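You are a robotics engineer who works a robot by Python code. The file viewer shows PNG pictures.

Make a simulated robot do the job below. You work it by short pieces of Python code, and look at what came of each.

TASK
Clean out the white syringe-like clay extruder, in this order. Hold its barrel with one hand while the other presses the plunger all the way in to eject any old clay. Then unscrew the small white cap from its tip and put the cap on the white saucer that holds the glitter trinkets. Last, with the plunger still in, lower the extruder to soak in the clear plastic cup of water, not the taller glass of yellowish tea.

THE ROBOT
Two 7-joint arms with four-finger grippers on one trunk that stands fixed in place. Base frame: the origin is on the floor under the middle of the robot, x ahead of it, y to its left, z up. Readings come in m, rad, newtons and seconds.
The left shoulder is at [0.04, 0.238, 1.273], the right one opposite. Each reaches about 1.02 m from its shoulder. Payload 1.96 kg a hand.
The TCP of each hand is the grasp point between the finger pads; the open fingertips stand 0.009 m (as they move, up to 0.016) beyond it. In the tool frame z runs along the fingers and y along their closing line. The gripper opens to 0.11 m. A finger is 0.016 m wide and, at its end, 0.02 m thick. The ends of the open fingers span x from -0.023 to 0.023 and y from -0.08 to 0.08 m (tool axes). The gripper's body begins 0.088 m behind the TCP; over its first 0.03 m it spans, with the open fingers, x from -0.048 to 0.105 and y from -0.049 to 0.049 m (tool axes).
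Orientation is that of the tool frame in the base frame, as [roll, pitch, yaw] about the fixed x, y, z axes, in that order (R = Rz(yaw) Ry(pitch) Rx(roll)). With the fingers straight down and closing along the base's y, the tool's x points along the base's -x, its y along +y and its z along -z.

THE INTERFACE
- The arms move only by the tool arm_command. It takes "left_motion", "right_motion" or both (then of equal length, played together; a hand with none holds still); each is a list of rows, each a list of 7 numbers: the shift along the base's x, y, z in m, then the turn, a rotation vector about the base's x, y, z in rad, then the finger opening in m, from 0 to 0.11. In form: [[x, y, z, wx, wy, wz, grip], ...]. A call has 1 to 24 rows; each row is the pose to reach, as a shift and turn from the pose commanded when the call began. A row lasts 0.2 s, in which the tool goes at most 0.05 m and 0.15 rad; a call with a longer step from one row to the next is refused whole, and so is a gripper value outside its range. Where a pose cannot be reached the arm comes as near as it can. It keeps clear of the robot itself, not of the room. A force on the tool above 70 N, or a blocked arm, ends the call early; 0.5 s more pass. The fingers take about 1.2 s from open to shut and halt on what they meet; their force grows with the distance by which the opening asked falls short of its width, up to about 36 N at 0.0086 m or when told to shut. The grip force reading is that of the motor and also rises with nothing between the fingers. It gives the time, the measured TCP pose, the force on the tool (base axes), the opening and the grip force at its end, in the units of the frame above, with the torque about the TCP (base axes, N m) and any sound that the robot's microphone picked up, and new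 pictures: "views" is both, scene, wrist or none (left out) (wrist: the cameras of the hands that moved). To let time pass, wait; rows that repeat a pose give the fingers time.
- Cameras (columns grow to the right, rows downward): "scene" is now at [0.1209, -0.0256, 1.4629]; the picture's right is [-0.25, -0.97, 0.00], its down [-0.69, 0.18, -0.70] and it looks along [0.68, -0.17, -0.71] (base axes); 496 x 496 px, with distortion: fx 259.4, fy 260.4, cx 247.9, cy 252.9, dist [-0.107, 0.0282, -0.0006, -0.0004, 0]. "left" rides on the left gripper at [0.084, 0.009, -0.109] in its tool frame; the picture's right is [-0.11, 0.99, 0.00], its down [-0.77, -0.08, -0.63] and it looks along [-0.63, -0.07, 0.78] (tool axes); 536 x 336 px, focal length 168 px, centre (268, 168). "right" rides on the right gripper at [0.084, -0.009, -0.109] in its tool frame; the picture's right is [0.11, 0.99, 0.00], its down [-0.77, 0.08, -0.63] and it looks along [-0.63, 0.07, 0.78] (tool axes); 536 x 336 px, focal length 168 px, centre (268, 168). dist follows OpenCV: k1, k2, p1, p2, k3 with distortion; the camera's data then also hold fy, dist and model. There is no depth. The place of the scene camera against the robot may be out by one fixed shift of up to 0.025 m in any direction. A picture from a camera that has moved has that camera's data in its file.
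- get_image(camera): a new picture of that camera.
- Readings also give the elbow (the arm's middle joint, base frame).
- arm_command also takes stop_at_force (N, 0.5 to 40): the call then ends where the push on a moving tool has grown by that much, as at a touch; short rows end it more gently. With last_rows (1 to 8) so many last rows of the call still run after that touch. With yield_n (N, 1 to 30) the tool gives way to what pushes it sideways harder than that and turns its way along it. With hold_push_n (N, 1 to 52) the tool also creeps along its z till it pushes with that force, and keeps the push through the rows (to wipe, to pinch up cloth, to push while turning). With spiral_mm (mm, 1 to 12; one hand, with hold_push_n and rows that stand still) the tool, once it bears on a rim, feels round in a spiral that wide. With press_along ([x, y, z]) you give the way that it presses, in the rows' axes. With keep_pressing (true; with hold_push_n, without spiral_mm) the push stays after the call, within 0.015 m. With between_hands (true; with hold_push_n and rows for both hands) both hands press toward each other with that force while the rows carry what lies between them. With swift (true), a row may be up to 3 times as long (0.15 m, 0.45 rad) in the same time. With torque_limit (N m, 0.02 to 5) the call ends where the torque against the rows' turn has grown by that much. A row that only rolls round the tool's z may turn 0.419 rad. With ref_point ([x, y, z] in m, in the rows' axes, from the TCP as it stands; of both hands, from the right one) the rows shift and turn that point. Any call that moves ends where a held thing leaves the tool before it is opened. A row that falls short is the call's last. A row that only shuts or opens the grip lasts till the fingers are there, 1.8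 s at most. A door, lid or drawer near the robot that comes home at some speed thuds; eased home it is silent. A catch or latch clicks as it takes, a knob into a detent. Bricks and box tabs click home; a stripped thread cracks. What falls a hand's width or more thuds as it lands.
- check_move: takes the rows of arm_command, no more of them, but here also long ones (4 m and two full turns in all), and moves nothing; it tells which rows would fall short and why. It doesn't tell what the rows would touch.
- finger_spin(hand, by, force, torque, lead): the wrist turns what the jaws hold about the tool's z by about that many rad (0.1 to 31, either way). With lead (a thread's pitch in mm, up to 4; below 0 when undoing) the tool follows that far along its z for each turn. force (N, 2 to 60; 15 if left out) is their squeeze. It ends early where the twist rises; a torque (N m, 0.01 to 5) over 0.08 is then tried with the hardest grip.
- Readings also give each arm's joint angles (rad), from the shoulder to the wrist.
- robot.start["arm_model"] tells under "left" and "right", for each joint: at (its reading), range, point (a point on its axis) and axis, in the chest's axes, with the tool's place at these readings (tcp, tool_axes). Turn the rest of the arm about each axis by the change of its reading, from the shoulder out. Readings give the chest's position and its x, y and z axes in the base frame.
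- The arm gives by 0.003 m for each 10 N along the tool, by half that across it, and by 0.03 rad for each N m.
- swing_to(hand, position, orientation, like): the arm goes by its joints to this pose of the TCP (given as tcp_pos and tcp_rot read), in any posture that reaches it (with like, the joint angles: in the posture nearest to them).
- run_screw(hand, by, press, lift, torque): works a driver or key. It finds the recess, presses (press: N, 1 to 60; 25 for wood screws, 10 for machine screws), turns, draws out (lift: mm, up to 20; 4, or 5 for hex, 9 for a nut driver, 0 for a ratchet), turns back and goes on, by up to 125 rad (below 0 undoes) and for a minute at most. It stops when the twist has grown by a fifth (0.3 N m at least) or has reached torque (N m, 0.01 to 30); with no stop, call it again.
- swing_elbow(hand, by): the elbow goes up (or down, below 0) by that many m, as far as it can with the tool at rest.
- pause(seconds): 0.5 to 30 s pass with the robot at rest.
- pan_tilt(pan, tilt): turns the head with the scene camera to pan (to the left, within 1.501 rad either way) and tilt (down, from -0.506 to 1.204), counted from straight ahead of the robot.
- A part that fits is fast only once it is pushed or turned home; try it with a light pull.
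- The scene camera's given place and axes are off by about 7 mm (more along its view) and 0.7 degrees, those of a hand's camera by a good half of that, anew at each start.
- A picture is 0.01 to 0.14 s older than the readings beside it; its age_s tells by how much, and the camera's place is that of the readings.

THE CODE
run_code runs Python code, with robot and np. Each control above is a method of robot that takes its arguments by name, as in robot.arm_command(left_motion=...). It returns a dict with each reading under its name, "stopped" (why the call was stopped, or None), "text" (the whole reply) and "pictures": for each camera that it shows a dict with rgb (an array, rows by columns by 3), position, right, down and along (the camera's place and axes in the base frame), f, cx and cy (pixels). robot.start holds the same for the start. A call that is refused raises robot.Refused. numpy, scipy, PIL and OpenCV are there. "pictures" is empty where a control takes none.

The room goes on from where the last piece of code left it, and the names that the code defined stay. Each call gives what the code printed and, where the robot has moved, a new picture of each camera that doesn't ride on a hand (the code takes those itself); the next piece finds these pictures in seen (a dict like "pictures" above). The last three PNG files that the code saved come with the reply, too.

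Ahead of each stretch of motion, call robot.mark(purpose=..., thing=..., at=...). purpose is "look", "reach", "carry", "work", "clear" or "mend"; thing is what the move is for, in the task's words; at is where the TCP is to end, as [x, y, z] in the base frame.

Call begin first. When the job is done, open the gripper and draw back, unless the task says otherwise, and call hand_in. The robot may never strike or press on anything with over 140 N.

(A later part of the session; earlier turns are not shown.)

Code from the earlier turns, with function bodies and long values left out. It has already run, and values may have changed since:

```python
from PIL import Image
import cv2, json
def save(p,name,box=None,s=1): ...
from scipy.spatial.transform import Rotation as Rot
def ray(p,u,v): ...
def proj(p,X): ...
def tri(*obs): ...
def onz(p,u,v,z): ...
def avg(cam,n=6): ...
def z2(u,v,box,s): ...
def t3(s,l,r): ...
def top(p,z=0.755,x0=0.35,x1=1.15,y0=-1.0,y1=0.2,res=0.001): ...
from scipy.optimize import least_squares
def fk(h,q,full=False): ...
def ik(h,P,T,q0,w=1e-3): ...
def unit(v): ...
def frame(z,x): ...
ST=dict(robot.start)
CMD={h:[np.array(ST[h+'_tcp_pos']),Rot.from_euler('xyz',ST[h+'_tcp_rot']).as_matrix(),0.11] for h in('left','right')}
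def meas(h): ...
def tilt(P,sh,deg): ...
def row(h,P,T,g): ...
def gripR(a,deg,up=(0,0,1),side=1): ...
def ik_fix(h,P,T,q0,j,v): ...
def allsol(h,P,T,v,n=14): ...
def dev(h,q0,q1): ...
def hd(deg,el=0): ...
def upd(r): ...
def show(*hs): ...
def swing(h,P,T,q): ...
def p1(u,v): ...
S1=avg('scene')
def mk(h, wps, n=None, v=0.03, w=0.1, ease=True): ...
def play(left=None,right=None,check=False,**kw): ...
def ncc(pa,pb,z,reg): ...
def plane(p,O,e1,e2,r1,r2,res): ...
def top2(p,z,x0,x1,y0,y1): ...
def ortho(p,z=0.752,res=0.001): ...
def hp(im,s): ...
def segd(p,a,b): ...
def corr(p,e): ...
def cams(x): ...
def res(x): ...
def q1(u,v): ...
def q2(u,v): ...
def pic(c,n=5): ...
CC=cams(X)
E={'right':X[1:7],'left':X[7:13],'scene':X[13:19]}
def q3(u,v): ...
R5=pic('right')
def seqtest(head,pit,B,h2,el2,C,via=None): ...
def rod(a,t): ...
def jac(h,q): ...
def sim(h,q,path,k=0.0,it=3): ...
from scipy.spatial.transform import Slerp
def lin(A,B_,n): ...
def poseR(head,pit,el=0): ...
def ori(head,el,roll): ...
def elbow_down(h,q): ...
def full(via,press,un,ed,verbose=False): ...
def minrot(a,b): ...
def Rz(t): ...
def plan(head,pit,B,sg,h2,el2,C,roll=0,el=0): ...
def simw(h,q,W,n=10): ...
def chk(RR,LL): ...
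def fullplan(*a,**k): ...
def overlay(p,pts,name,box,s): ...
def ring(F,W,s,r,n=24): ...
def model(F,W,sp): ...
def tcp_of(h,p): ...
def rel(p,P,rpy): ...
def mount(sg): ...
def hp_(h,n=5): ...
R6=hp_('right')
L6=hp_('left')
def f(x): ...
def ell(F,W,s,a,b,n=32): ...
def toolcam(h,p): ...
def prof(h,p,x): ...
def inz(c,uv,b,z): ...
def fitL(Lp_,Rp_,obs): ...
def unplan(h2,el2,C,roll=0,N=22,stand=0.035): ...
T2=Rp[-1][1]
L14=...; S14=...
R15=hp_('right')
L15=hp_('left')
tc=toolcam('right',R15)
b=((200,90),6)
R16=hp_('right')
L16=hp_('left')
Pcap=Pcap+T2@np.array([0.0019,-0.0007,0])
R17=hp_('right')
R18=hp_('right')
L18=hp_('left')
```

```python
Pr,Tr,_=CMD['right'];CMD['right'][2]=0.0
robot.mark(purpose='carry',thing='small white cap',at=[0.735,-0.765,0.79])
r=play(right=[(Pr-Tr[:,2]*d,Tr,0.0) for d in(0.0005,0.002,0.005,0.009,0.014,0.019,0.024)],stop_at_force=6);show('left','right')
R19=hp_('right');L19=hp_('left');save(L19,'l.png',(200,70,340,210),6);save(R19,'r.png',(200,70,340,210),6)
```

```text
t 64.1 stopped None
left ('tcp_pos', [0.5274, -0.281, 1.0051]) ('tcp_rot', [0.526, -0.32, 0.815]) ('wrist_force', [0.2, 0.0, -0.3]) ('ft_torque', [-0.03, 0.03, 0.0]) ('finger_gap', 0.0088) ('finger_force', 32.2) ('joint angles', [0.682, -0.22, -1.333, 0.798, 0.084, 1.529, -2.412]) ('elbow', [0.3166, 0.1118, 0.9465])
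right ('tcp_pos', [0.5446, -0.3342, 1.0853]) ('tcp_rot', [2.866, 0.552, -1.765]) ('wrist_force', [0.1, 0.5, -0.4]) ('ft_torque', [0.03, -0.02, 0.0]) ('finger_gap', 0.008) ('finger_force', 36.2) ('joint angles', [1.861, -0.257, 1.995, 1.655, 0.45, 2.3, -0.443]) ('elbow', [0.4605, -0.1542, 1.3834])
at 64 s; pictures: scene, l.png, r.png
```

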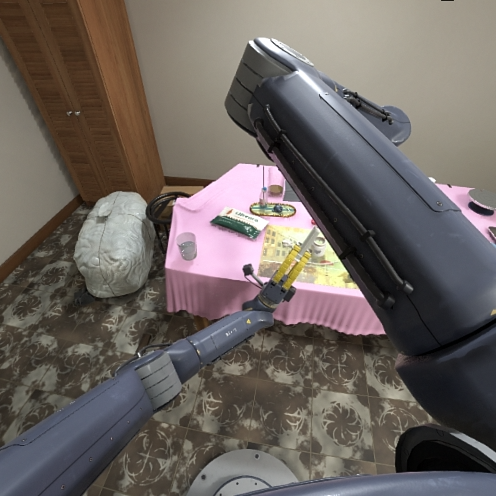

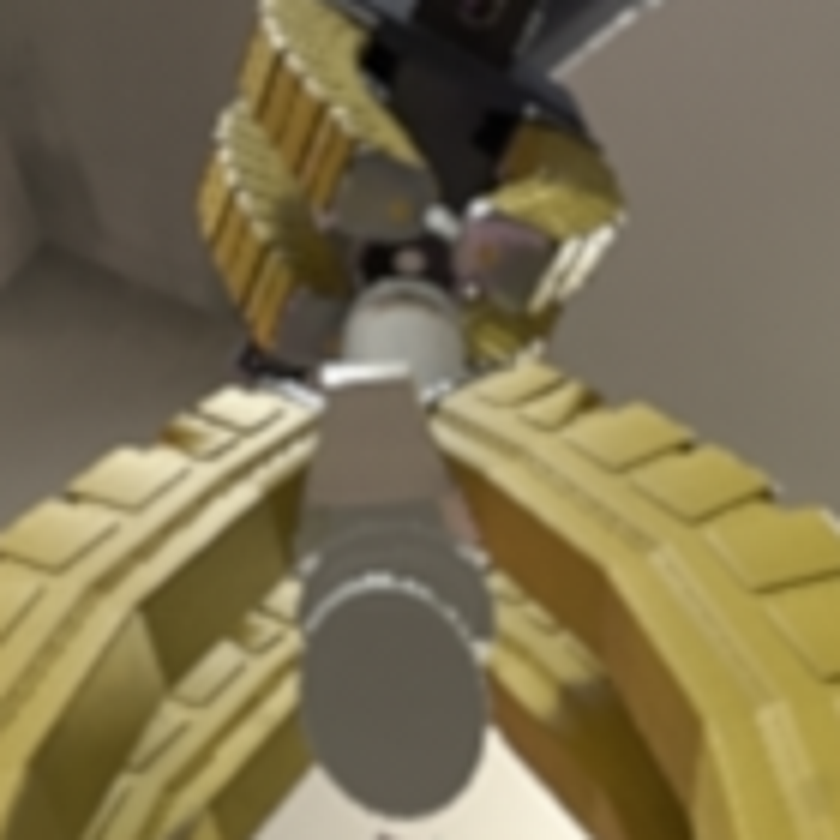

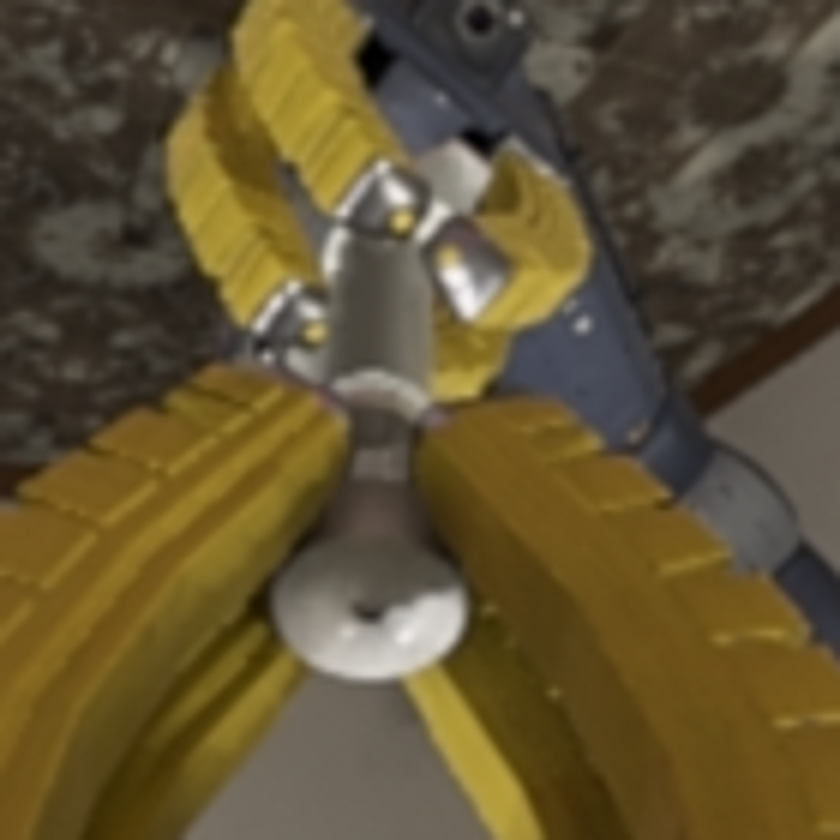

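```python
c1,c2=CC['R1'],CC['R2'];cs=corr(S1,E['scene'])
b2=((10,105),7);b1=((80,95),10);bS=((340,160),6)
rim=[(c2,z2(*u,*b2)) for u in((75,215),(110,140),(250,105),(450,135),(650,215),(830,320),(975,520),(850,592),(680,582),(450,500),(250,400),(130,310))]+[(c1,z2(*u,*b1)) for u in((125,290),(170,190),(320,145),(520,175),(700,255),(150,410),(280,550),(450,650))]+[(R5,z2(*u,(0,0),2)) for u in((32,8),(60,55),(130,110),(200,142),(250,151),(272,135),(240,80),(170,32),(120,8))]+[(cs,z2(*u,*bS)) for u in((245,410),(310,445),(290,505),(240,508),(185,480))]
def f(x): return [np.linalg.norm(onz(c,*u,x[2])[:2]-x[:2])-x[3] for c,u in rim]
s_=least_squares(f,[0.74,-0.76,0.775,0.05],loss='soft_l1',f_scale=0.002);print('saucer',s_.x,np.abs(s_.fun).mean());SA=s_.x
def r5(u,v): return (R5,*z2(u,v,(0,0),2))
def f1(u,v): return (c1,*z2(u,v,(0,0),2))
def f2(u,v): return (c2,*z2(u,v,(0,0),2))
def sS(u,v): return (cs,*z2(u,v,*bS))
def r0(u,v): return (CC['R0'],*z2(u,v,(200,140),10))
print('red gem',tri((c2,*z2(545,285,*b2)),(c1,*z2(555,360,*b1)),r5(147,53),sS(247,484)))
print('blue gem',tri((c2,*z2(745,445,*b2)),r5(212,107),sS(216,445),r0(262,565)))
print('pump top',tri(sS(383,373),r0(138,680)),'pump base',tri(f1(163,165),sS(320,545)))
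print('glue top',tri(r5(262,278),r0(180,878)),'glue base',onz(*r5(285,182),0.765))
print('pink top',tri(f1(157,440),sS(340,275),r5(136,258)),'base',onz(*f1(238,342),0.765))
print('alc top',tri(sS(545,118),(CC['L0'],13,291)),'base',onz(*f1(140,308),0.765))
Image.fromarray(np.hstack([np.array(top(c,0.766,0.62,0.88,-0.88,-0.62,0.0005)) for c in(c2,R5)])).save('a.png')
```

```text
saucer [ 0.7425 -0.7593  0.775   0.0554] 0.0012138386481043064
red gem (array([ 0.7265, -0.7599,  0.7634]), [0.0004, 0.0002, 0.0014, 0.0019])
blue gem (array([ 0.765 , -0.7594,  0.7648]), [0.0005, 0.0014, 0.0009, 0.0001])
pump top (array([ 0.6792, -0.7739,  0.8925]), [0.0003, 0.0003]) pump base (array([ 0.655 , -0.7665,  0.7694]), [0.0008, 0.0008])
glue top (array([ 0.8466, -0.7776,  0.869 ]), [0.0007, 0.0007]) glue base [ 0.8531 -0.7843  0.765 ]
pink top (array([ 0.7997, -0.845 ,  0.8687]), [0.0049, 0.0024, 0.0031]) base [ 0.8048 -0.8532  0.765 ]
alc top (array([ 0.7522, -0.8992,  1.0106]), [0.0026, 0.0026]) base [ 0.7561 -0.9016  0.765 ]
at 64 s; pictures: a.png
```

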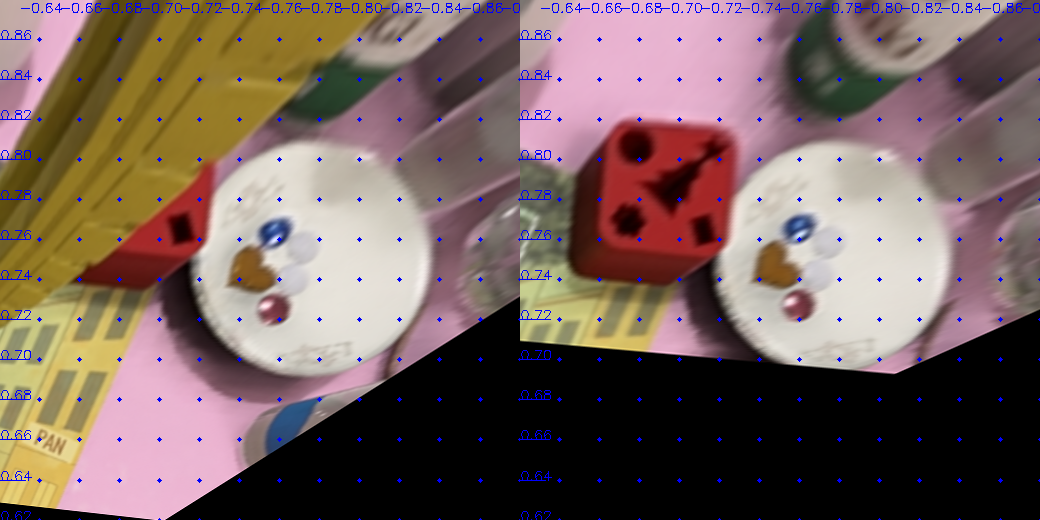

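```python
def boxpts(x,y,z,n=6): return np.array(np.meshgrid(np.linspace(*x,n),np.linspace(*y,n),np.linspace(*z,n))).reshape(3,-1).T
HP=np.vstack([boxpts((-.023,.023),(-.04,.04),(-.02,.015)),boxpts((-.025,.025),(-.055,.055),(-.088,-.03)),boxpts((-.048,.04),(-.05,.05),(-.17,-.088)),boxpts((.04,.105),(-.03,.03),(-.14,-.088)),boxpts((-.045,.045),(-.045,.045),(-.28,-.17))])
OB={'pump':((.655,-.768),.024,.865),'pumptop':((.655,-.77),.014,.91),'nozzle':((.68,-.774),.007,.905),'glue':((.85,-.78),.028,.88),'pink':((.803,-.85),.02,.88),'alc':((.755,-.90),.047,1.02),'red':((.778,-.68),.04,.782),'jar':((.727,-.462),.032,.825),'jar2':((.885,-.61),.03,.825),'bag':((.92,-.78),.05,1.08),'nail':((.57,-.765),.018,.815)}
def clear(P,T):
    X_=P+HP@T.T;o={}
    for k,(c,r_,h) in OB.items():
        d=np.maximum(np.linalg.norm(X_[:,:2]-c,axis=1)-r_,0);o[k]=np.sqrt(d*d+np.maximum(X_[:,2]-h,0)**2).min()
    return o
qR=np.array(ST['right_joint angles']);Ps=np.array([0.7235,-0.7395,0.798])
for head in(-36,-45,-55,-65):
    for dg in(24,27,30,34):
        T=frame(hd(head,dg-90),hd(head));q,e=ik('right',Ps,T,np.array([1.1,0.4,1.4,0.5,2.0,0.7,-0.4]));o=clear(Ps,T)
        print(head,dg,round(e,4),q.round(2),{k:round(v,3) for k,v in o.items() if v<0.04},robot.check_move(right_motion=[row('right',Ps-T[:,2]*0.1,T,0),row('right',Ps,T,0)])['text'][:75])
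```

```text
-36 24 0.0108 [ 1.13  0.52  1.35  0.17  1.87  0.98 -0.38] {'pump': np.float64(0.0), 'pumptop': np.float64(0.0), 'nozzle': np.float64(0.0), 'red': np.float64(0.001)} right hand would fall short: row 2 (row 2: the arm is stretched; short by 0
-36 27 0.0035 [ 1.12  0.52  1.34  0.17  1.9   0.92 -0.37] {'pump': np.float64(0.0), 'pumptop': np.float64(0.0), 'nozzle': np.float64(0.0), 'red': np.float64(0.001)} every row is in reach
-36 30 0.0 [ 1.1   0.43  1.4   0.37  1.96  0.93 -0.52] {'pump': np.float64(0.0), 'pumptop': np.float64(0.0), 'nozzle': np.float64(0.0), 'red': np.float64(0.001)} every row is in reach
-36 34 0.0 [ 1.08  0.35  1.45  0.54  2.06  0.89 -0.65] {'pump': np.float64(0.0), 'pumptop': np.float64(0.0), 'nozzle': np.float64(0.0), 'red': np.float64(0.001)} every row is in reach
-45 24 0.0118 [ 1.14  0.5   1.3   0.17  1.81  0.98 -0.16] {'pump': np.float64(0.0), 'pumptop': np.float64(0.001), 'nozzle': np.float64(0.0), 'red': np.float64(0.001)} right hand would fall short: row 2 (row 2: the arm is stretched; short by 0
-45 27 0.0046 [ 1.13  0.5   1.29  0.17  1.83  0.93 -0.13] {'pump': np.float64(0.0), 'pumptop': np.float64(0.001), 'nozzle': np.float64(0.0), 'red': np.float64(0.001)} right hand would fall short: row 2 (row 2: the arm is stretched; short by 0
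-45 30 0.0 [ 1.1   0.42  1.34  0.33  1.87  0.91 -0.23] {'pump': np.float64(0.0), 'pumptop': np.float64(0.001), 'nozzle': np.float64(0.0), 'red': np.float64(0.001)} every row is in reach
-45 34 0.0 [ 1.08  0.33  1.41  0.52  1.94  0.86 -0.36] {'pump': np.float64(0.0), 'pumptop': np.float64(0.001), 'nozzle': np.float64(0.0), 'red': np.float64(0.001)} every row is in reach
-55 24 0.0153 [1.14 0.48 1.26 0.17 1.74 1.   0.08] {'pump': np.float64(0.0), 'pumptop': np.float64(0.005), 'nozzle': np.float64(0.0), 'red': np.float64(0.0)} right hand would fall short: row 2 (row 2: the arm is stretched; short by 0
-55 27 0.0086 [1.13 0.48 1.23 0.17 1.75 0.95 0.12] {'pump': np.float64(0.0), 'pumptop': np.float64(0.005), 'nozzle': np.float64(0.0), 'red': np.float64(0.0)} right hand would fall short: row 2 (row 2: the arm is stretched; short by 0
-55 30 0.0023 [1.12 0.47 1.21 0.17 1.75 0.9  0.17] {'pump': np.float64(0.0), 'pumptop': np.float64(0.005), 'nozzle': np.float64(0.0), 'red': np.float64(0.0)} every row is in reach
-55 34 0.0 [1.08 0.35 1.3  0.42 1.79 0.86 0.02] {'pump': np.float64(0.0), 'pumptop': np.float64(0.005), 'nozzle': np.float64(0.0), 'red': np.float64(0.0)} every row is in reach
-65 24 0.021 [1.14 0.47 1.24 0.17 1.65 1.03 0.3 ] {'pump': np.float64(0.0), 'pumptop': np.float64(0.006), 'nozzle': np.float64(0.0), 'red': np.float64(0.0)} right hand would fall short: row 2 (row 2: the arm is stretched; short by 0
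-65 27 0.0152 [1.13 0.46 1.19 0.17 1.66 0.99 0.35] {'pump': np.float64(0.0), 'pumptop': np.float64(0.006), 'nozzle': np.float64(0.0), 'red': np.float64(0.0)} right hand would fall short: row 2 (row 2: the arm is stretched; short by 0
-65 30 0.0098 [1.12 0.45 1.16 0.17 1.66 0.95 0.41] {'pump': np.float64(0.0), 'pumptop': np.float64(0.006), 'nozzle': np.float64(0.0), 'red': np.float64(0.0)} right hand would fall short: row 2 (row 2: the arm is stretched; short by 0
-65 34 0.0032 [1.11 0.44 1.12 0.17 1.65 0.89 0.49] {'pump': np.float64(0.0), 'pumptop': np.float64(0.006), 'nozzle': np.float64(0.002), 'red': np.float64(0.0)} right hand would fall short: row 2 (row 2: the arm is stretched; short by 0
at 64 s; pictures: scene
```

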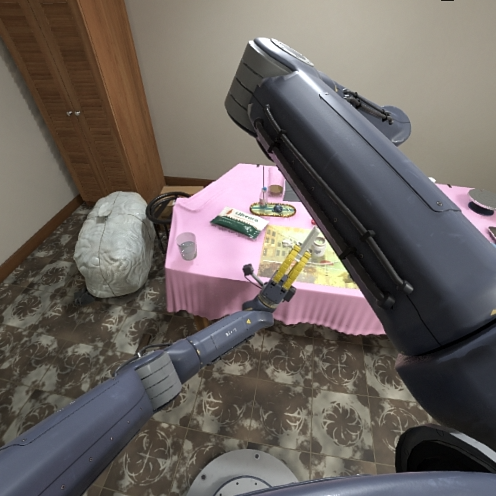

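```python
def circ(c,r_,z,n=24): t=np.linspace(0,2*np.pi,n,endpoint=False);return np.c_[c[0]+r_*np.cos(t),c[1]+r_*np.sin(t),np.full(n,z)]
pc=(0.655,-0.769)
pts=[(circ(pc,.022,.7605),(255,0,0)),(circ(pc,.022,.845),(0,160,0)),(circ(pc,.012,.88),(0,0,255)),([[0.6792,-0.7739,0.8925]],(255,0,255))]
overlay(cs,pts,'a1.png',(380,212,420,262),14);overlay(CC['R0'],pts,'a2.png',(200,165,240,215),14);overlay(CC['L0'],pts,'a3.png',(22,188,86,238),14)
Image.fromarray(np.hstack([np.array(Image.open(n_)) for n_ in('a1.png','a2.png')])).save('a.png')
overlay(CC['L0'],pts,'b.png',(22,188,86,238),14)
overlay(c1,pts,'c.png',(0,50,130,180),6)
```

```text
at 64 s; pictures: a.png, b.png, c.png
```

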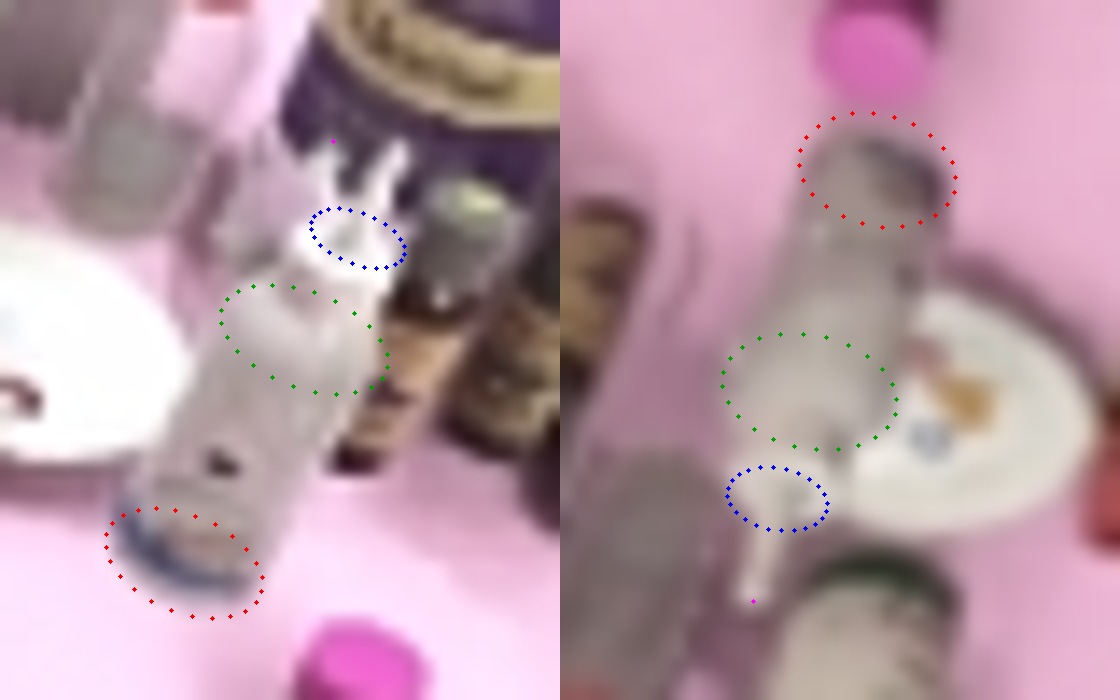

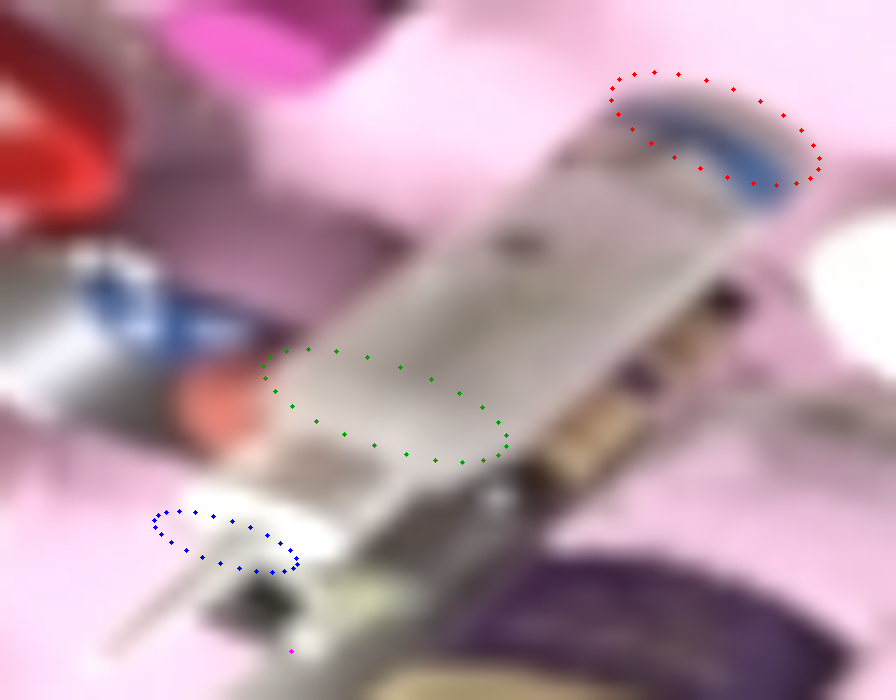

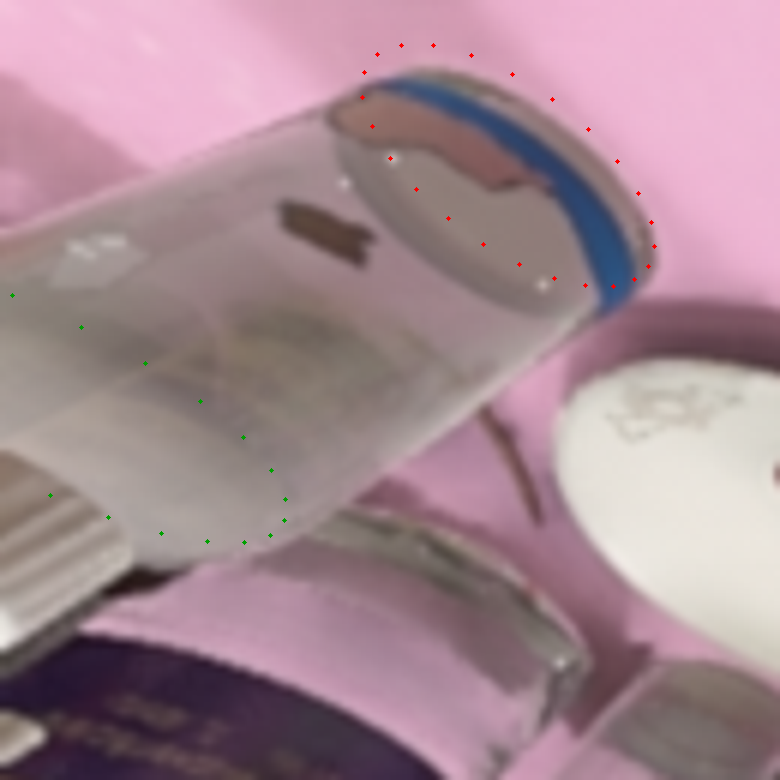

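```python
def grid(im,r1,r2,res):
    im=im.copy()
    for a in np.arange(np.ceil(r1[0]/.02)*.02,r1[1],.02):
        for b in np.arange(np.ceil(r2[0]/.02)*.02,r2[1],.02): cv2.circle(im,(int((a-r1[0])/res),int((b-r2[0])/res)),3 if min(abs(a),abs(b))<1e-6 else 1,(255,0,0),-1)
    return im
T=R6['T'];r1=(-.09,.09);r2=(-.24,.03)
A=grid(plane(L6,R6['P']+T[:,0]*0.023,T[:,1],T[:,2],r1,r2,.0004),r1,r2,.0004)
T=L14['T'];r1=(-.09,.13)
B_=grid(plane(S14,L14['P']+T[:,1]*0.02,T[:,0],T[:,2],r1,r2,.0004),r1,r2,.0004)
Image.fromarray(np.hstack([A,B_])).save('a.png')
```

```text
at 64 s; pictures: a.png
```

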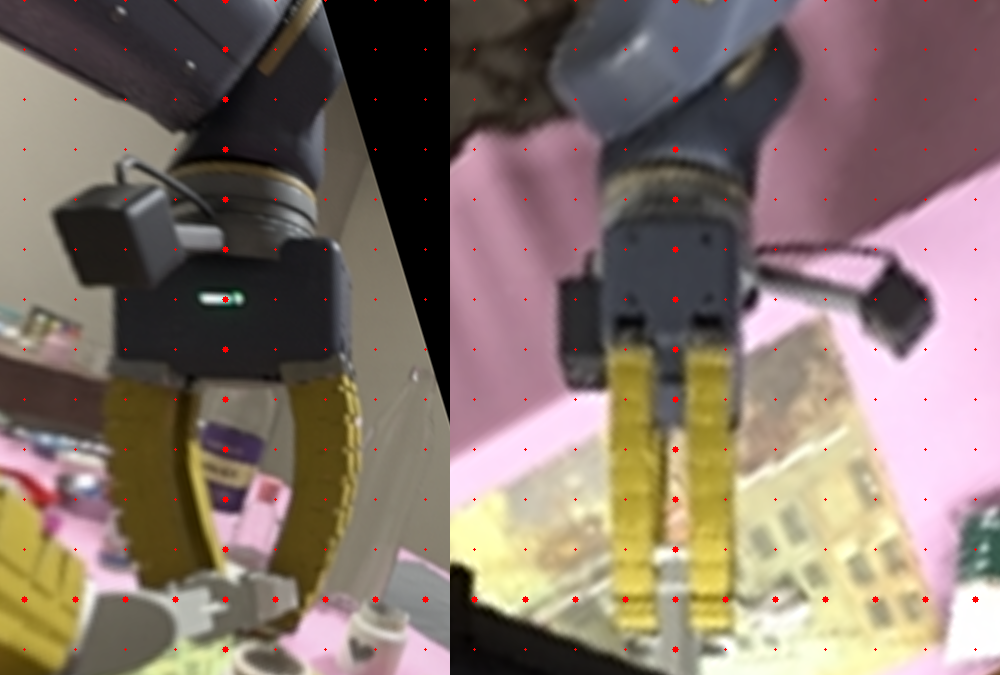

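```python
def slab(z0,z1,y0,y1): return np.array([[x,sg*f*(y0+(y1-y0)*t),z0+(z1-z0)*t] for t in np.linspace(0,1,5) for x in(-.023,0,.023) for sg in(1,-1) for f in(1,0.6)])
TIP=np.array([[x,y,z] for x in(-.021,.021) for y,z in((.035,.015),(-.035,.015),(.022,.013),(-.022,.013),(.012,.011),(-.012,.011))])
HP=np.vstack([slab(0.012,-0.03,.037,.05),slab(-.03,-.06,.05,.054),slab(-.06,-.088,.054,.049),boxpts((-.027,.027),(-.049,.049),(-.14,-.088)),boxpts((-.048,-.027),(-.035,.035),(-.135,-.088),5),boxpts((.03,.105),(-.028,.012),(-.135,-.092),5),boxpts((-.032,.032),(-.032,.032),(-.2,-.14),4),boxpts((-.045,.045),(-.045,.045),(-.28,-.2),4)])
OB.update({'pump':((.657,-.769),.021,.853),'pumptop':((.657,-.769),.014,.876),'spout':((.657,-.769),.004,.908),'nozzle':((.679,-.773),.005,.893)});OB.pop('red')
def redclear(P,T):
    X_=P+HP@T.T;lo=np.array([.738,-.712,.7]);hi=np.array([.80,-.645,.783]);return np.linalg.norm(np.maximum(np.maximum(lo-X_,X_-hi),0),axis=1).min()
def surf(xy):
    r_=np.linalg.norm(np.atleast_2d(xy)[:,:2]-SA[:2],axis=1);return np.where(r_>0.06,0.76,np.interp(r_,[0,.026,.04,.055],[.7635,.7635,.768,.7755]))
SH=np.array([0.04,-0.2383,1.2733]);out=[]
for ang in range(60,300,15):
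  for rr in(0.022,0.029):
    xy=SA[:2]+rr*hd(ang)[:2]
    for head in range(-40,-80,-5):
      for dg in(28,31,34,37,40):
        for roll in(-45,-30,-15,0,15,30,45):
            T=frame(hd(head,dg-90),hd(head))@Rz(np.radians(roll));X_=np.r_[xy,0]+TIP@T.T;z=(surf(X_)-X_[:,2]).max()+0.002;P=np.r_[xy,z]
            reach=np.linalg.norm(P-T[:,2]*0.228-SH)
            if reach>0.786: continue
            out.append((min(clear(P,T).values()),redclear(P,T),ang,rr,head,dg,roll,z,z-surf(xy)[0],reach))
out=np.array(out)
for ang in range(60,300,15):
    o=out[(out[:,2]==ang)&(out[:,1]>0.004)]
    for dg in(31,34,37):
        o2=o[o[:,5]==dg]
        if len(o2): print(o2[np.argmax(o2[:,0])])
T=frame(hd(-55,-60),hd(-55));print(np.linalg.norm(Ps-T[:,2]*0.228-SH))
```

```text
[  0.0186   0.006   75.       0.029  -45.      37.      45.       0.8059   0.0414   0.7836]
[  0.0184   0.0083  90.       0.029  -50.      34.      45.       0.8083   0.0438   0.7853]
[  0.0195   0.0063  90.       0.029  -55.      37.      45.       0.8092   0.0448   0.7828]
[  0.0093   0.0155 105.       0.029  -45.      31.      45.       0.809    0.0446   0.7841]
[  0.0154   0.0142 105.       0.029  -55.      34.      45.       0.8104   0.046    0.7828]
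[  0.0162   0.0121 105.       0.029  -60.      37.      45.       0.8111   0.0467   0.7815]
[  0.0103   0.0192 120.       0.029  -55.      31.      45.       0.8108   0.0463   0.7851]
[  0.011    0.02   120.       0.029  -60.      34.      45.       0.8118   0.0473   0.7827]
[  0.0148   0.0181 120.       0.029  -65.      37.      45.       0.8123   0.0478   0.7828]
[  0.0029   0.0216 135.       0.029  -55.      31.      45.       0.8108   0.0463   0.7827]
[  0.0074   0.0254 135.       0.029  -65.      34.      45.       0.8121   0.0476   0.7854]
[  0.0073   0.0253 135.       0.029  -65.      37.      45.       0.8126   0.0482   0.7801]
[  0.0008   0.0093 150.       0.022  -40.      31.     -45.       0.8074   0.0439   0.7837]
[  0.001    0.0098 150.       0.022  -40.      34.     -45.       0.8078   0.0443   0.7764]
[  0.0009   0.0102 150.       0.022  -40.      37.     -45.       0.8081   0.0446   0.7698]
[  0.       0.011  165.       0.022  -40.      31.     -45.       0.8063   0.0428   0.7854]
[  0.       0.0117 165.       0.022  -40.      34.     -45.       0.8068   0.0433   0.7781]
[  0.       0.0122 165.       0.022  -40.      37.     -45.       0.8071   0.0436   0.7714]
[  0.       0.0164 180.       0.029  -40.      31.     -45.       0.8079   0.0434   0.7823]
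[  0.       0.0155 180.       0.022  -40.      34.     -45.       0.8053   0.0418   0.7812]
[  0.       0.016  180.       0.022  -40.      37.     -45.       0.8057   0.0422   0.7746]
[  0.       0.0182 195.       0.022  -40.      34.     -45.       0.8039   0.0404   0.7855]
[  0.       0.0185 195.       0.022  -40.      37.     -45.       0.8046   0.0411   0.7787]
[  0.       0.0359 210.       0.029  -40.      34.      30.       0.8099   0.0454   0.7856]
[  0.       0.0218 210.       0.022  -40.      37.     -45.       0.8032   0.0397   0.7838]
[  0.       0.0419 225.       0.029  -40.      37.      30.       0.8102   0.0457   0.7857]
0.7909334659304257
at 64 s; pictures: none, as the robot has not moved
```

```python
TIP=np.array([[x,y,z] for x in(-.020,.020) for y,z in((.029,.014),(-.029,.014),(.018,.012),(-.018,.012),(.010,.009),(-.010,.009),(.036,0),(-.036,0))])
HP=np.vstack([slab(0.012,-0.03,.032,.047),slab(-.03,-.06,.047,.053),slab(-.06,-.088,.053,.049),HP[180:]])
TR=np.array([[.7265,-.760,.008],[.765,-.759,.008],[.748,-.747,.012],[.742,-.768,.008],[.758,-.773,.008]])
out=[]
for ang in range(0,165,15):
  for rr in(0.02,0.027,0.033):
    xy=SA[:2]+rr*hd(ang)[:2];free=(np.linalg.norm(TR[:,:2]-xy,axis=1)-TR[:,2]-0.013).min()
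    for head in range(-40,-85,-5):
      for dg in(28,31,34,37,40,45):
        for roll in(-15,0,10,20,30):
            T=frame(hd(head,dg-90),hd(head))@Rz(np.radians(roll));X_=np.r_[xy,0]+TIP@T.T;z=(surf(X_)-X_[:,2]).max()+0.001;P=np.r_[xy,z]
            reach=np.linalg.norm(P-T[:,2]*0.228-SH)
            if reach>0.788: continue
            out.append((min(clear(P,T).values()),redclear(P,T),ang,rr,head,dg,roll,z,z-surf(xy)[0],reach,free))
out=np.array(out)
for cl_ in(0.008,0.013,0.018):
  print(cl_)
  for ang in range(0,165,15):
    o=out[(out[:,2]==ang)&(out[:,1]>0.003)&(out[:,0]>cl_)&(out[:,3]>0.025)]
    if len(o): print(o[np.argmin(o[:,8]+o[:,5]*0.0003)])
```

```text
0.008
[  0.013    0.0032  45.       0.027  -40.      45.      30.       0.7969   0.0331   0.7847  -0.0098]
[  0.0196   0.0041  60.       0.027  -50.      45.      30.       0.7969   0.0331   0.7838  -0.0114]
[  0.0178   0.0036  75.       0.027  -50.      45.      30.       0.7978   0.034    0.777   -0.0112]
[  0.0172   0.0034  90.       0.027  -55.      37.      30.       0.799    0.0352   0.7875  -0.0093]
[  0.0114   0.0038 105.       0.033  -50.      31.      30.       0.8024   0.0366   0.786   -0.0009]
[  0.0087   0.003  120.       0.033  -55.      31.     -15.       0.8023   0.0366   0.7846   0.0023]
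[  0.0083   0.0198 135.       0.033  -75.      45.      30.       0.8074   0.0416   0.7849   0.0041]
0.013
[  0.013    0.0032  45.       0.027  -40.      45.      30.       0.7969   0.0331   0.7847  -0.0098]
[  0.0196   0.0041  60.       0.027  -50.      45.      30.       0.7969   0.0331   0.7838  -0.0114]
[  0.0178   0.0036  75.       0.027  -50.      45.      30.       0.7978   0.034    0.777   -0.0112]
[  0.0172   0.0034  90.       0.027  -55.      37.      30.       0.799    0.0352   0.7875  -0.0093]
[  0.015    0.0045 105.       0.033  -55.      34.      30.       0.8033   0.0375   0.7826  -0.0009]
[  0.0139   0.0032 120.       0.033  -70.      45.      10.       0.8017   0.0359   0.7814   0.0023]
0.018
[  0.0196   0.0041  60.       0.027  -50.      45.      30.       0.7969   0.0331   0.7838  -0.0114]
[  0.0221   0.0053  75.       0.027  -55.      45.      30.       0.7983   0.0345   0.7816  -0.0112]
[  0.0206   0.0062  90.       0.027  -60.      40.      30.       0.7998   0.036    0.7874  -0.0093]
[  0.0182   0.0051 105.       0.033  -60.      34.      30.       0.8038   0.0381   0.7869  -0.0009]
at 64 s; pictures: none, as the robot has not moved
```

```python
Ts=frame(hd(-58,33-90),hd(-58))@Rz(np.radians(25));xy=SA[:2]+0.033*hd(110)[:2]
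X_=np.r_[xy,0]+TIP@Ts.T;Ps=np.r_[xy,(surf(X_)-X_[:,2]).max()+0.001];print(Ps,np.linalg.norm(Ps-Ts[:,2]*.228-SH),min(clear(Ps,Ts).values()),redclear(Ps,Ts))
Pp=Ps+np.array([-0.005,0.03,0.055])
Pr,Tr,_=CMD['right'];Sr=Slerp([0,1],Rot.from_matrix([Tr,Ts]))
Rp=mk('right',[(Pr+np.array([0.025,-0.06,0.015]),Sr(0.12).as_matrix(),0.0),([0.68,-0.60,0.97],Sr(0.75).as_matrix(),0.0),(Pp,Ts,0.0)],n=20)
print([round(min(clear(P,T).values()),3) for P,T,g in Rp+lin((Pp,Ts),(Ps,Ts),5)])
print(sim('right',qR,Rp+[(Ps,Ts,0)])[::4].round(2))
t=play(right=Rp+[(Ps,Ts,0.0),(Ps-[0,0,0.005],Ts,0.0)],check=True);print(t)
if t.startswith('every'):
    robot.mark(purpose='carry',thing='small white cap',at=Ps.tolist())
    r=play(right=Rp);show('right')
    R20=hp_('right');save(R20,'r.png',s=2);S20=pic('scene');save(S20,'s.png',(320,170,430,270),9)
```

```text
[ 0.7312 -0.7283  0.8029] 0.7855280893620662 0.012885339582818265 0.0029511765021539293
[np.float64(0.28), np.float64(0.277), np.float64(0.274), np.float64(0.27), np.float64(0.263), np.float64(0.254), np.float64(0.243), np.float64(0.23), np.float64(0.214), np.float64(0.195), np.float64(0.178), np.float64(0.165), np.float64(0.146), np.float64(0.121), np.float64(0.101), np.float64(0.081), np.float64(0.064), np.float64(0.052), np.float64(0.042), np.float64(0.036), np.float64(0.031), np.float64(0.026), np.float64(0.022), np.float64(0.017), np.float64(0.013)]
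[[ 1.86 -0.24  1.97  1.63  0.46  2.29 -0.44]
 [ 1.79 -0.18  1.82  1.49  0.56  2.21 -0.41]
 [ 1.58 -0.12  1.59  1.36  0.95  1.98 -0.31]
 [ 1.34 -0.05  1.42  1.22  1.41  1.6  -0.12]
 [ 1.2   0.07  1.36  0.98  1.66  1.27  0.1 ]
 [ 1.1   0.37  1.27  0.35  1.7   0.89  0.61]]
every row is in reach
t 68.6 stopped None
right ('tcp_pos', [0.7298, -0.6993, 0.8579]) ('tcp_rot', [-2.873, -0.518, -1.524]) ('wrist_force', [-0.4, -0.6, 0.3]) ('ft_torque', [-0.02, 0.01, -0.02]) ('finger_gap', 0.008) ('finger_force', 35.4) ('joint angles', [1.138, 0.157, 1.339, 0.792, 1.737, 1.051, 0.271]) ('elbow', [0.4346, -0.3407, 1.1006])
at 69 s; pictures: scene, r.png, s.png
```

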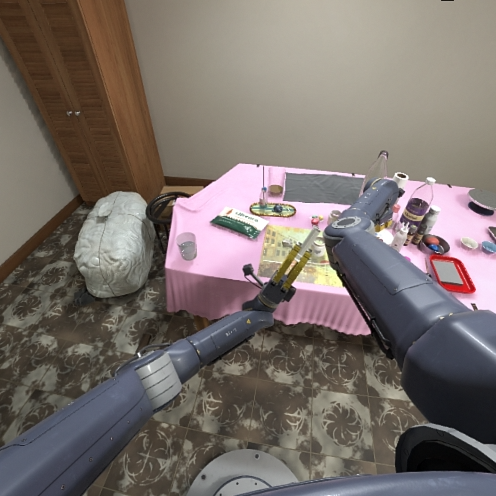

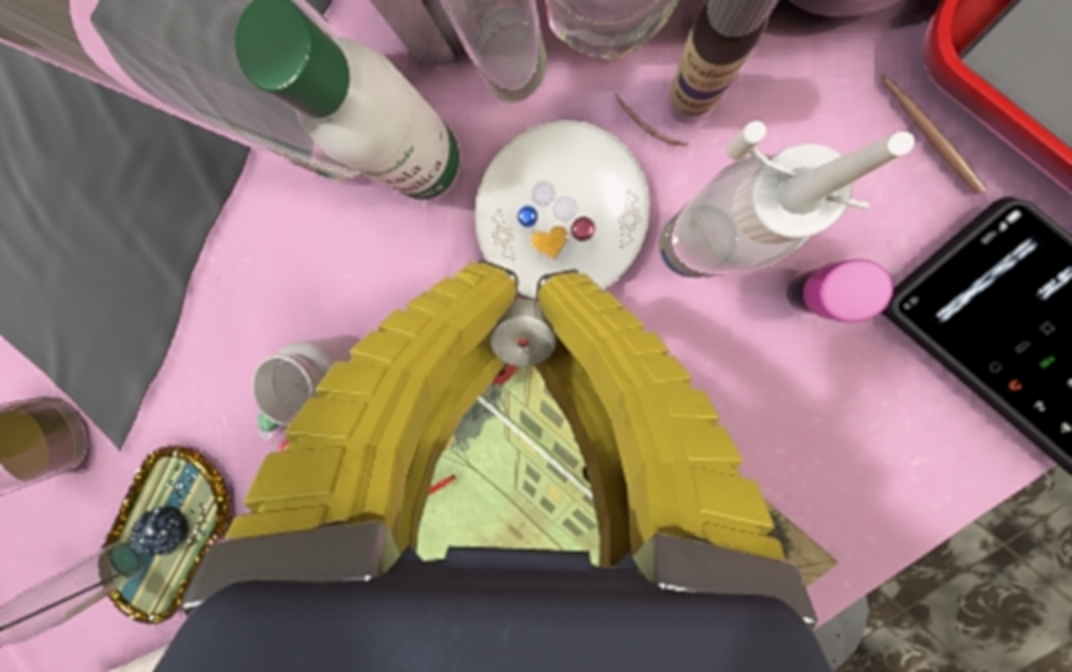

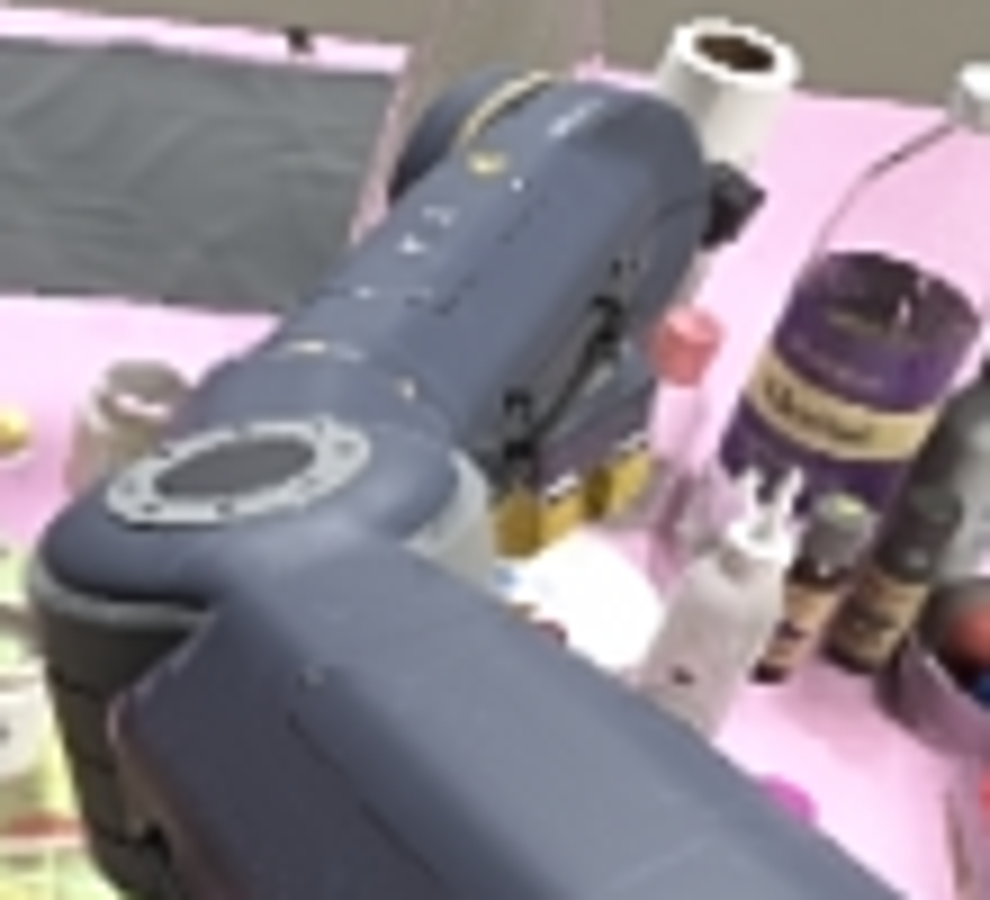

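```python
def r20(u,v): return (R20,*z2(u,v,(0,0),2))
print('red',tri(r20(583,229),(c2,*z2(545,285,*b2)),(c1,*z2(555,360,*b1)),r5(147,53)))
print('blue',tri(r20(527,216),(c2,*z2(745,445,*b2)),r5(212,107)))
print('spout',tri(r20(901,144),(cs,*z2(398,148,(380,212),14)),(CC['L0'],*z2(105,655,(22,188),14))))
print('tipcap',tri(r20(755,130),(cs,*z2(330,150,(380,212),14)),(CC['L0'],*z2(305,645,(22,188),14))))
rim2=rim+[(R20,z2(*u,(0,0),2)) for u in((475,210),(492,160),(530,128),(570,120),(620,140),(650,195),(637,252),(610,283),(480,250))]
def f(x): return [np.linalg.norm(onz(c,*u,x[2])[:2]-x[:2])-x[3] for c,u in rim2]
s_=least_squares(f,SA,loss='soft_l1',f_scale=0.002);print(s_.x,s_.fun[-9:])
overlay(R20,[(circ(SA[:2],SA[3],SA[2],40),(255,0,0)),(circ(Ps[:2],.013,.766),(0,0,255)),(circ((.657,-.769),.021,.85),(0,160,0)),(circ((.657,-.769),.013,.875),(0,160,0))],'r.png',(220,40,470,200),4.5)
```

```text
red (array([ 0.7254, -0.7567,  0.7663]), [0.0006, 0.0006, 0.0005, 0.0006])
blue (array([ 0.763 , -0.7554,  0.7678]), [0.0006, 0.0012, 0.001])
spout (array([ 0.6562, -0.7666,  0.9078]), [0.0011, 0.002, 0.0011])
tipcap (array([ 0.6792, -0.7721,  0.8906]), [0.001, 0.0012, 0.0008])
[ 0.7425 -0.7594  0.7749  0.0552] [-0.0007 -0.0004 -0.0004 -0.0004 -0.0005  0.0001 -0.0015 -0.0018  0.0002]
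at 69 s; pictures: r.png
```

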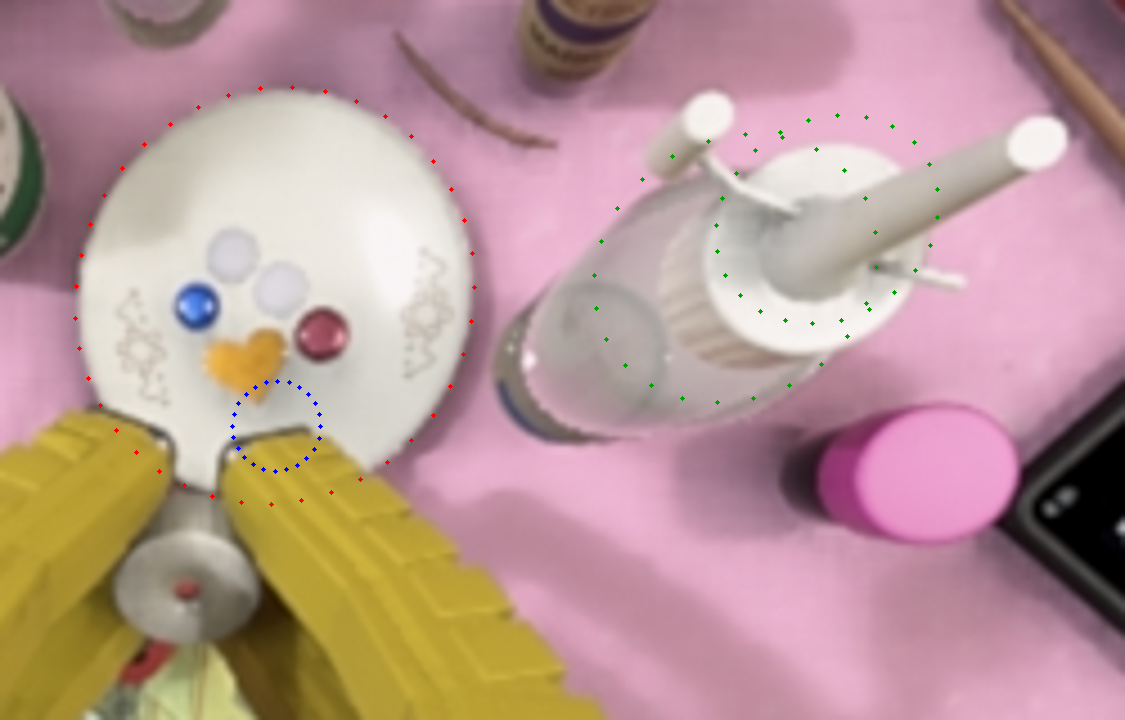

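```python
OB.update({'pump':((.657,-.7665),.021,.85),'pumptop':((.657,-.7665),.0135,.875),'spout':((.6565,-.7665),.004,.908),'nozzle':((.679,-.772),.003,.891)})
Ts=frame(hd(-61,35-90),hd(-61))@Rz(np.radians(22));xy=np.array([0.730,-0.7295])
X_=np.r_[xy,0]+TIP@Ts.T;Ps=np.r_[xy,(surf(X_)-X_[:,2]).max()];print(Ps,np.linalg.norm(Ps-Ts[:,2]*.228-SH),{k:round(v,3) for k,v in clear(Ps,Ts).items() if v<0.04},redclear(Ps,Ts))
Pmid=Ps+np.array([-0.001,0.005,0.016])
t=play(right=[(Pmid,Ts,0.0),(Ps,Ts,0.0),(Ps-[0,0,0.004],Ts,0.0)],check=True);print(t)
if t.startswith('every'):
    r=play(right=mk('right',[(Pmid,Ts,0.0),(Ps,Ts,0.0)],n=14),stop_at_force=2.5);show('right')
    R21=hp_('right');save(R21,'r.png',(170,60,536,336),3);S21=pic('scene');save(S21,'s.png',(340,190,430,270),10)
```

```text
[ 0.73   -0.7295  0.8017] 0.784692702731304 {'pump': np.float64(0.011), 'pumptop': np.float64(0.018), 'nozzle': np.float64(0.02), 'spout': np.float64(0.028)} 0.0009741298859324052
every row is in reach
t 71.9 stopped None
right ('tcp_pos', [0.7299, -0.7301, 0.8029]) ('tcp_rot', [-2.882, -0.565, -1.524]) ('wrist_force', [0.0, 0.3, 0.0]) ('ft_torque', [0.0, -0.03, 0.02]) ('finger_gap', 0.008) ('finger_force', 36.3) ('joint angles', [1.086, 0.34, 1.264, 0.387, 1.667, 0.871, 0.635]) ('elbow', [0.4042, -0.416, 1.0942])
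at 72 s; pictures: scene, r.png, s.png
```

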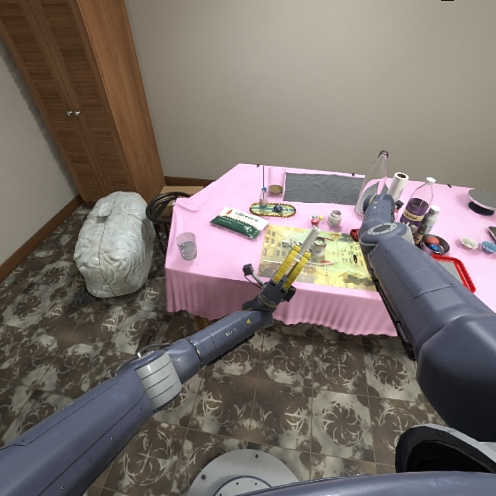

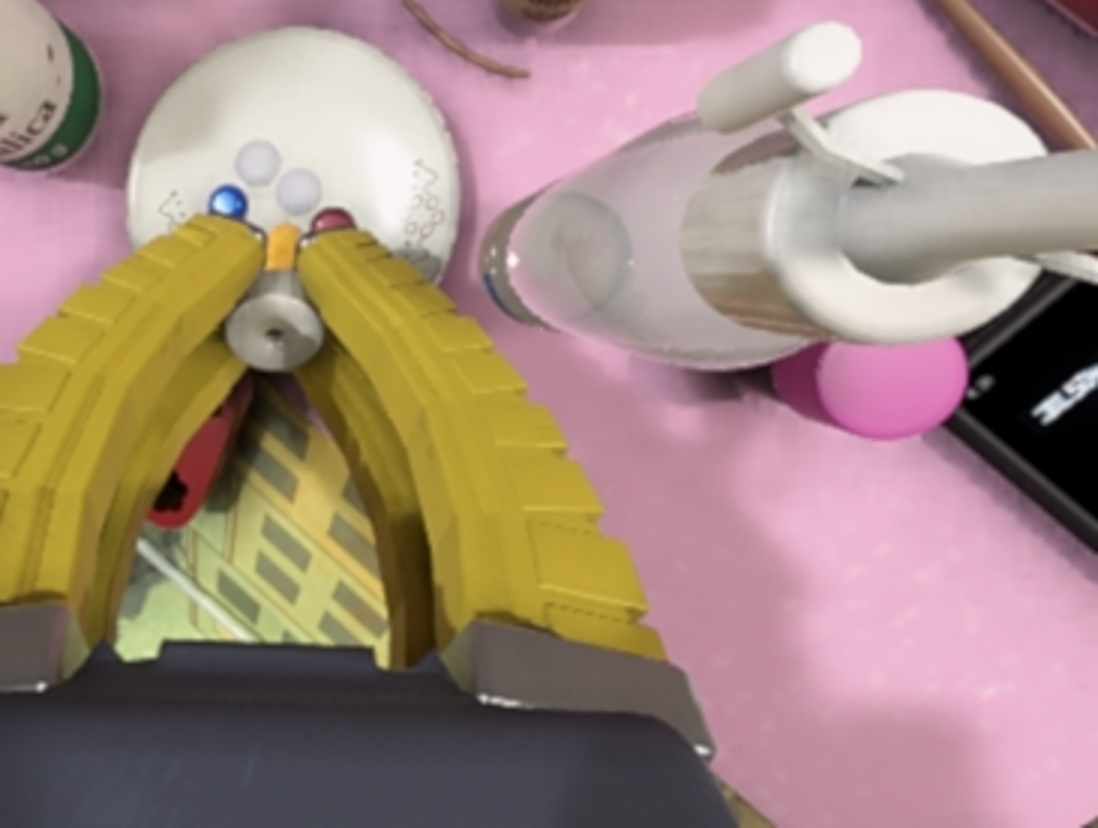

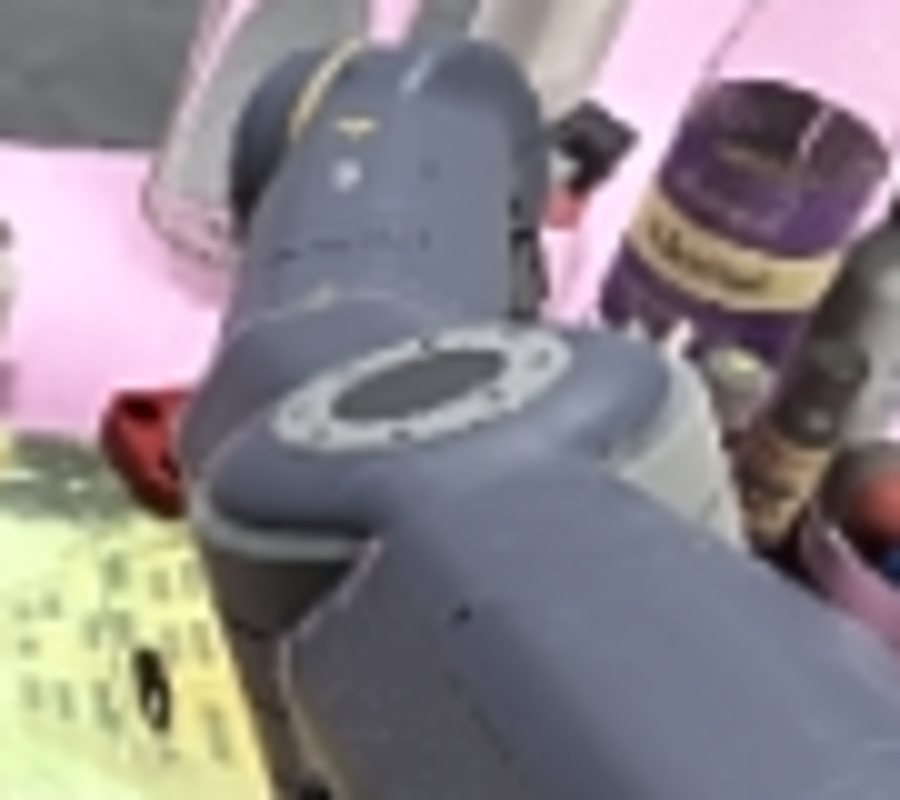

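```python
Ps2=Ps+np.array([0.0012,-0.0025,-0.001])
robot.mark(purpose='clear',thing='small white cap',at=Ps2.tolist())
r=play(right=[(Ps2,Ts,g) for g in(0.0,0.015,0.019,0.023,0.027,0.027,0.027)]);show('right');print(r['text'][-250:])
R22=hp_('right');save(R22,'r.png',(190,55,350,215),6)
```

```text
t 74.6 stopped None
right ('tcp_pos', [0.7326, -0.732, 0.8014]) ('tcp_rot', [-2.885, -0.566, -1.526]) ('wrist_force', [-0.2, 1.1, 0.7]) ('ft_torque', [0.03, 0.03, -0.02]) ('finger_gap', 0.0282) ('finger_force', 4.0) ('joint angles', [1.101, 0.398, 1.222, 0.251, 1.623, 0.852, 0.756]) ('elbow', [0.3969, -0.4372, 1.1033])
6]
right_elbow: [0.3969, -0.4372, 1.1033]
right joints allow a turn about the tool's z of: [2.269, -3.84]
chest position: [-0.0005, 0.0002, 1.2733]
chest axes: [[1.0, 0.0, 0.0], [0.0, 1.0, -0.0001], [0.0, 0.0001, 1.0]]
head pan, tilt: [-0.248, 0.796]
at 75 s; pictures: scene, r.png
```

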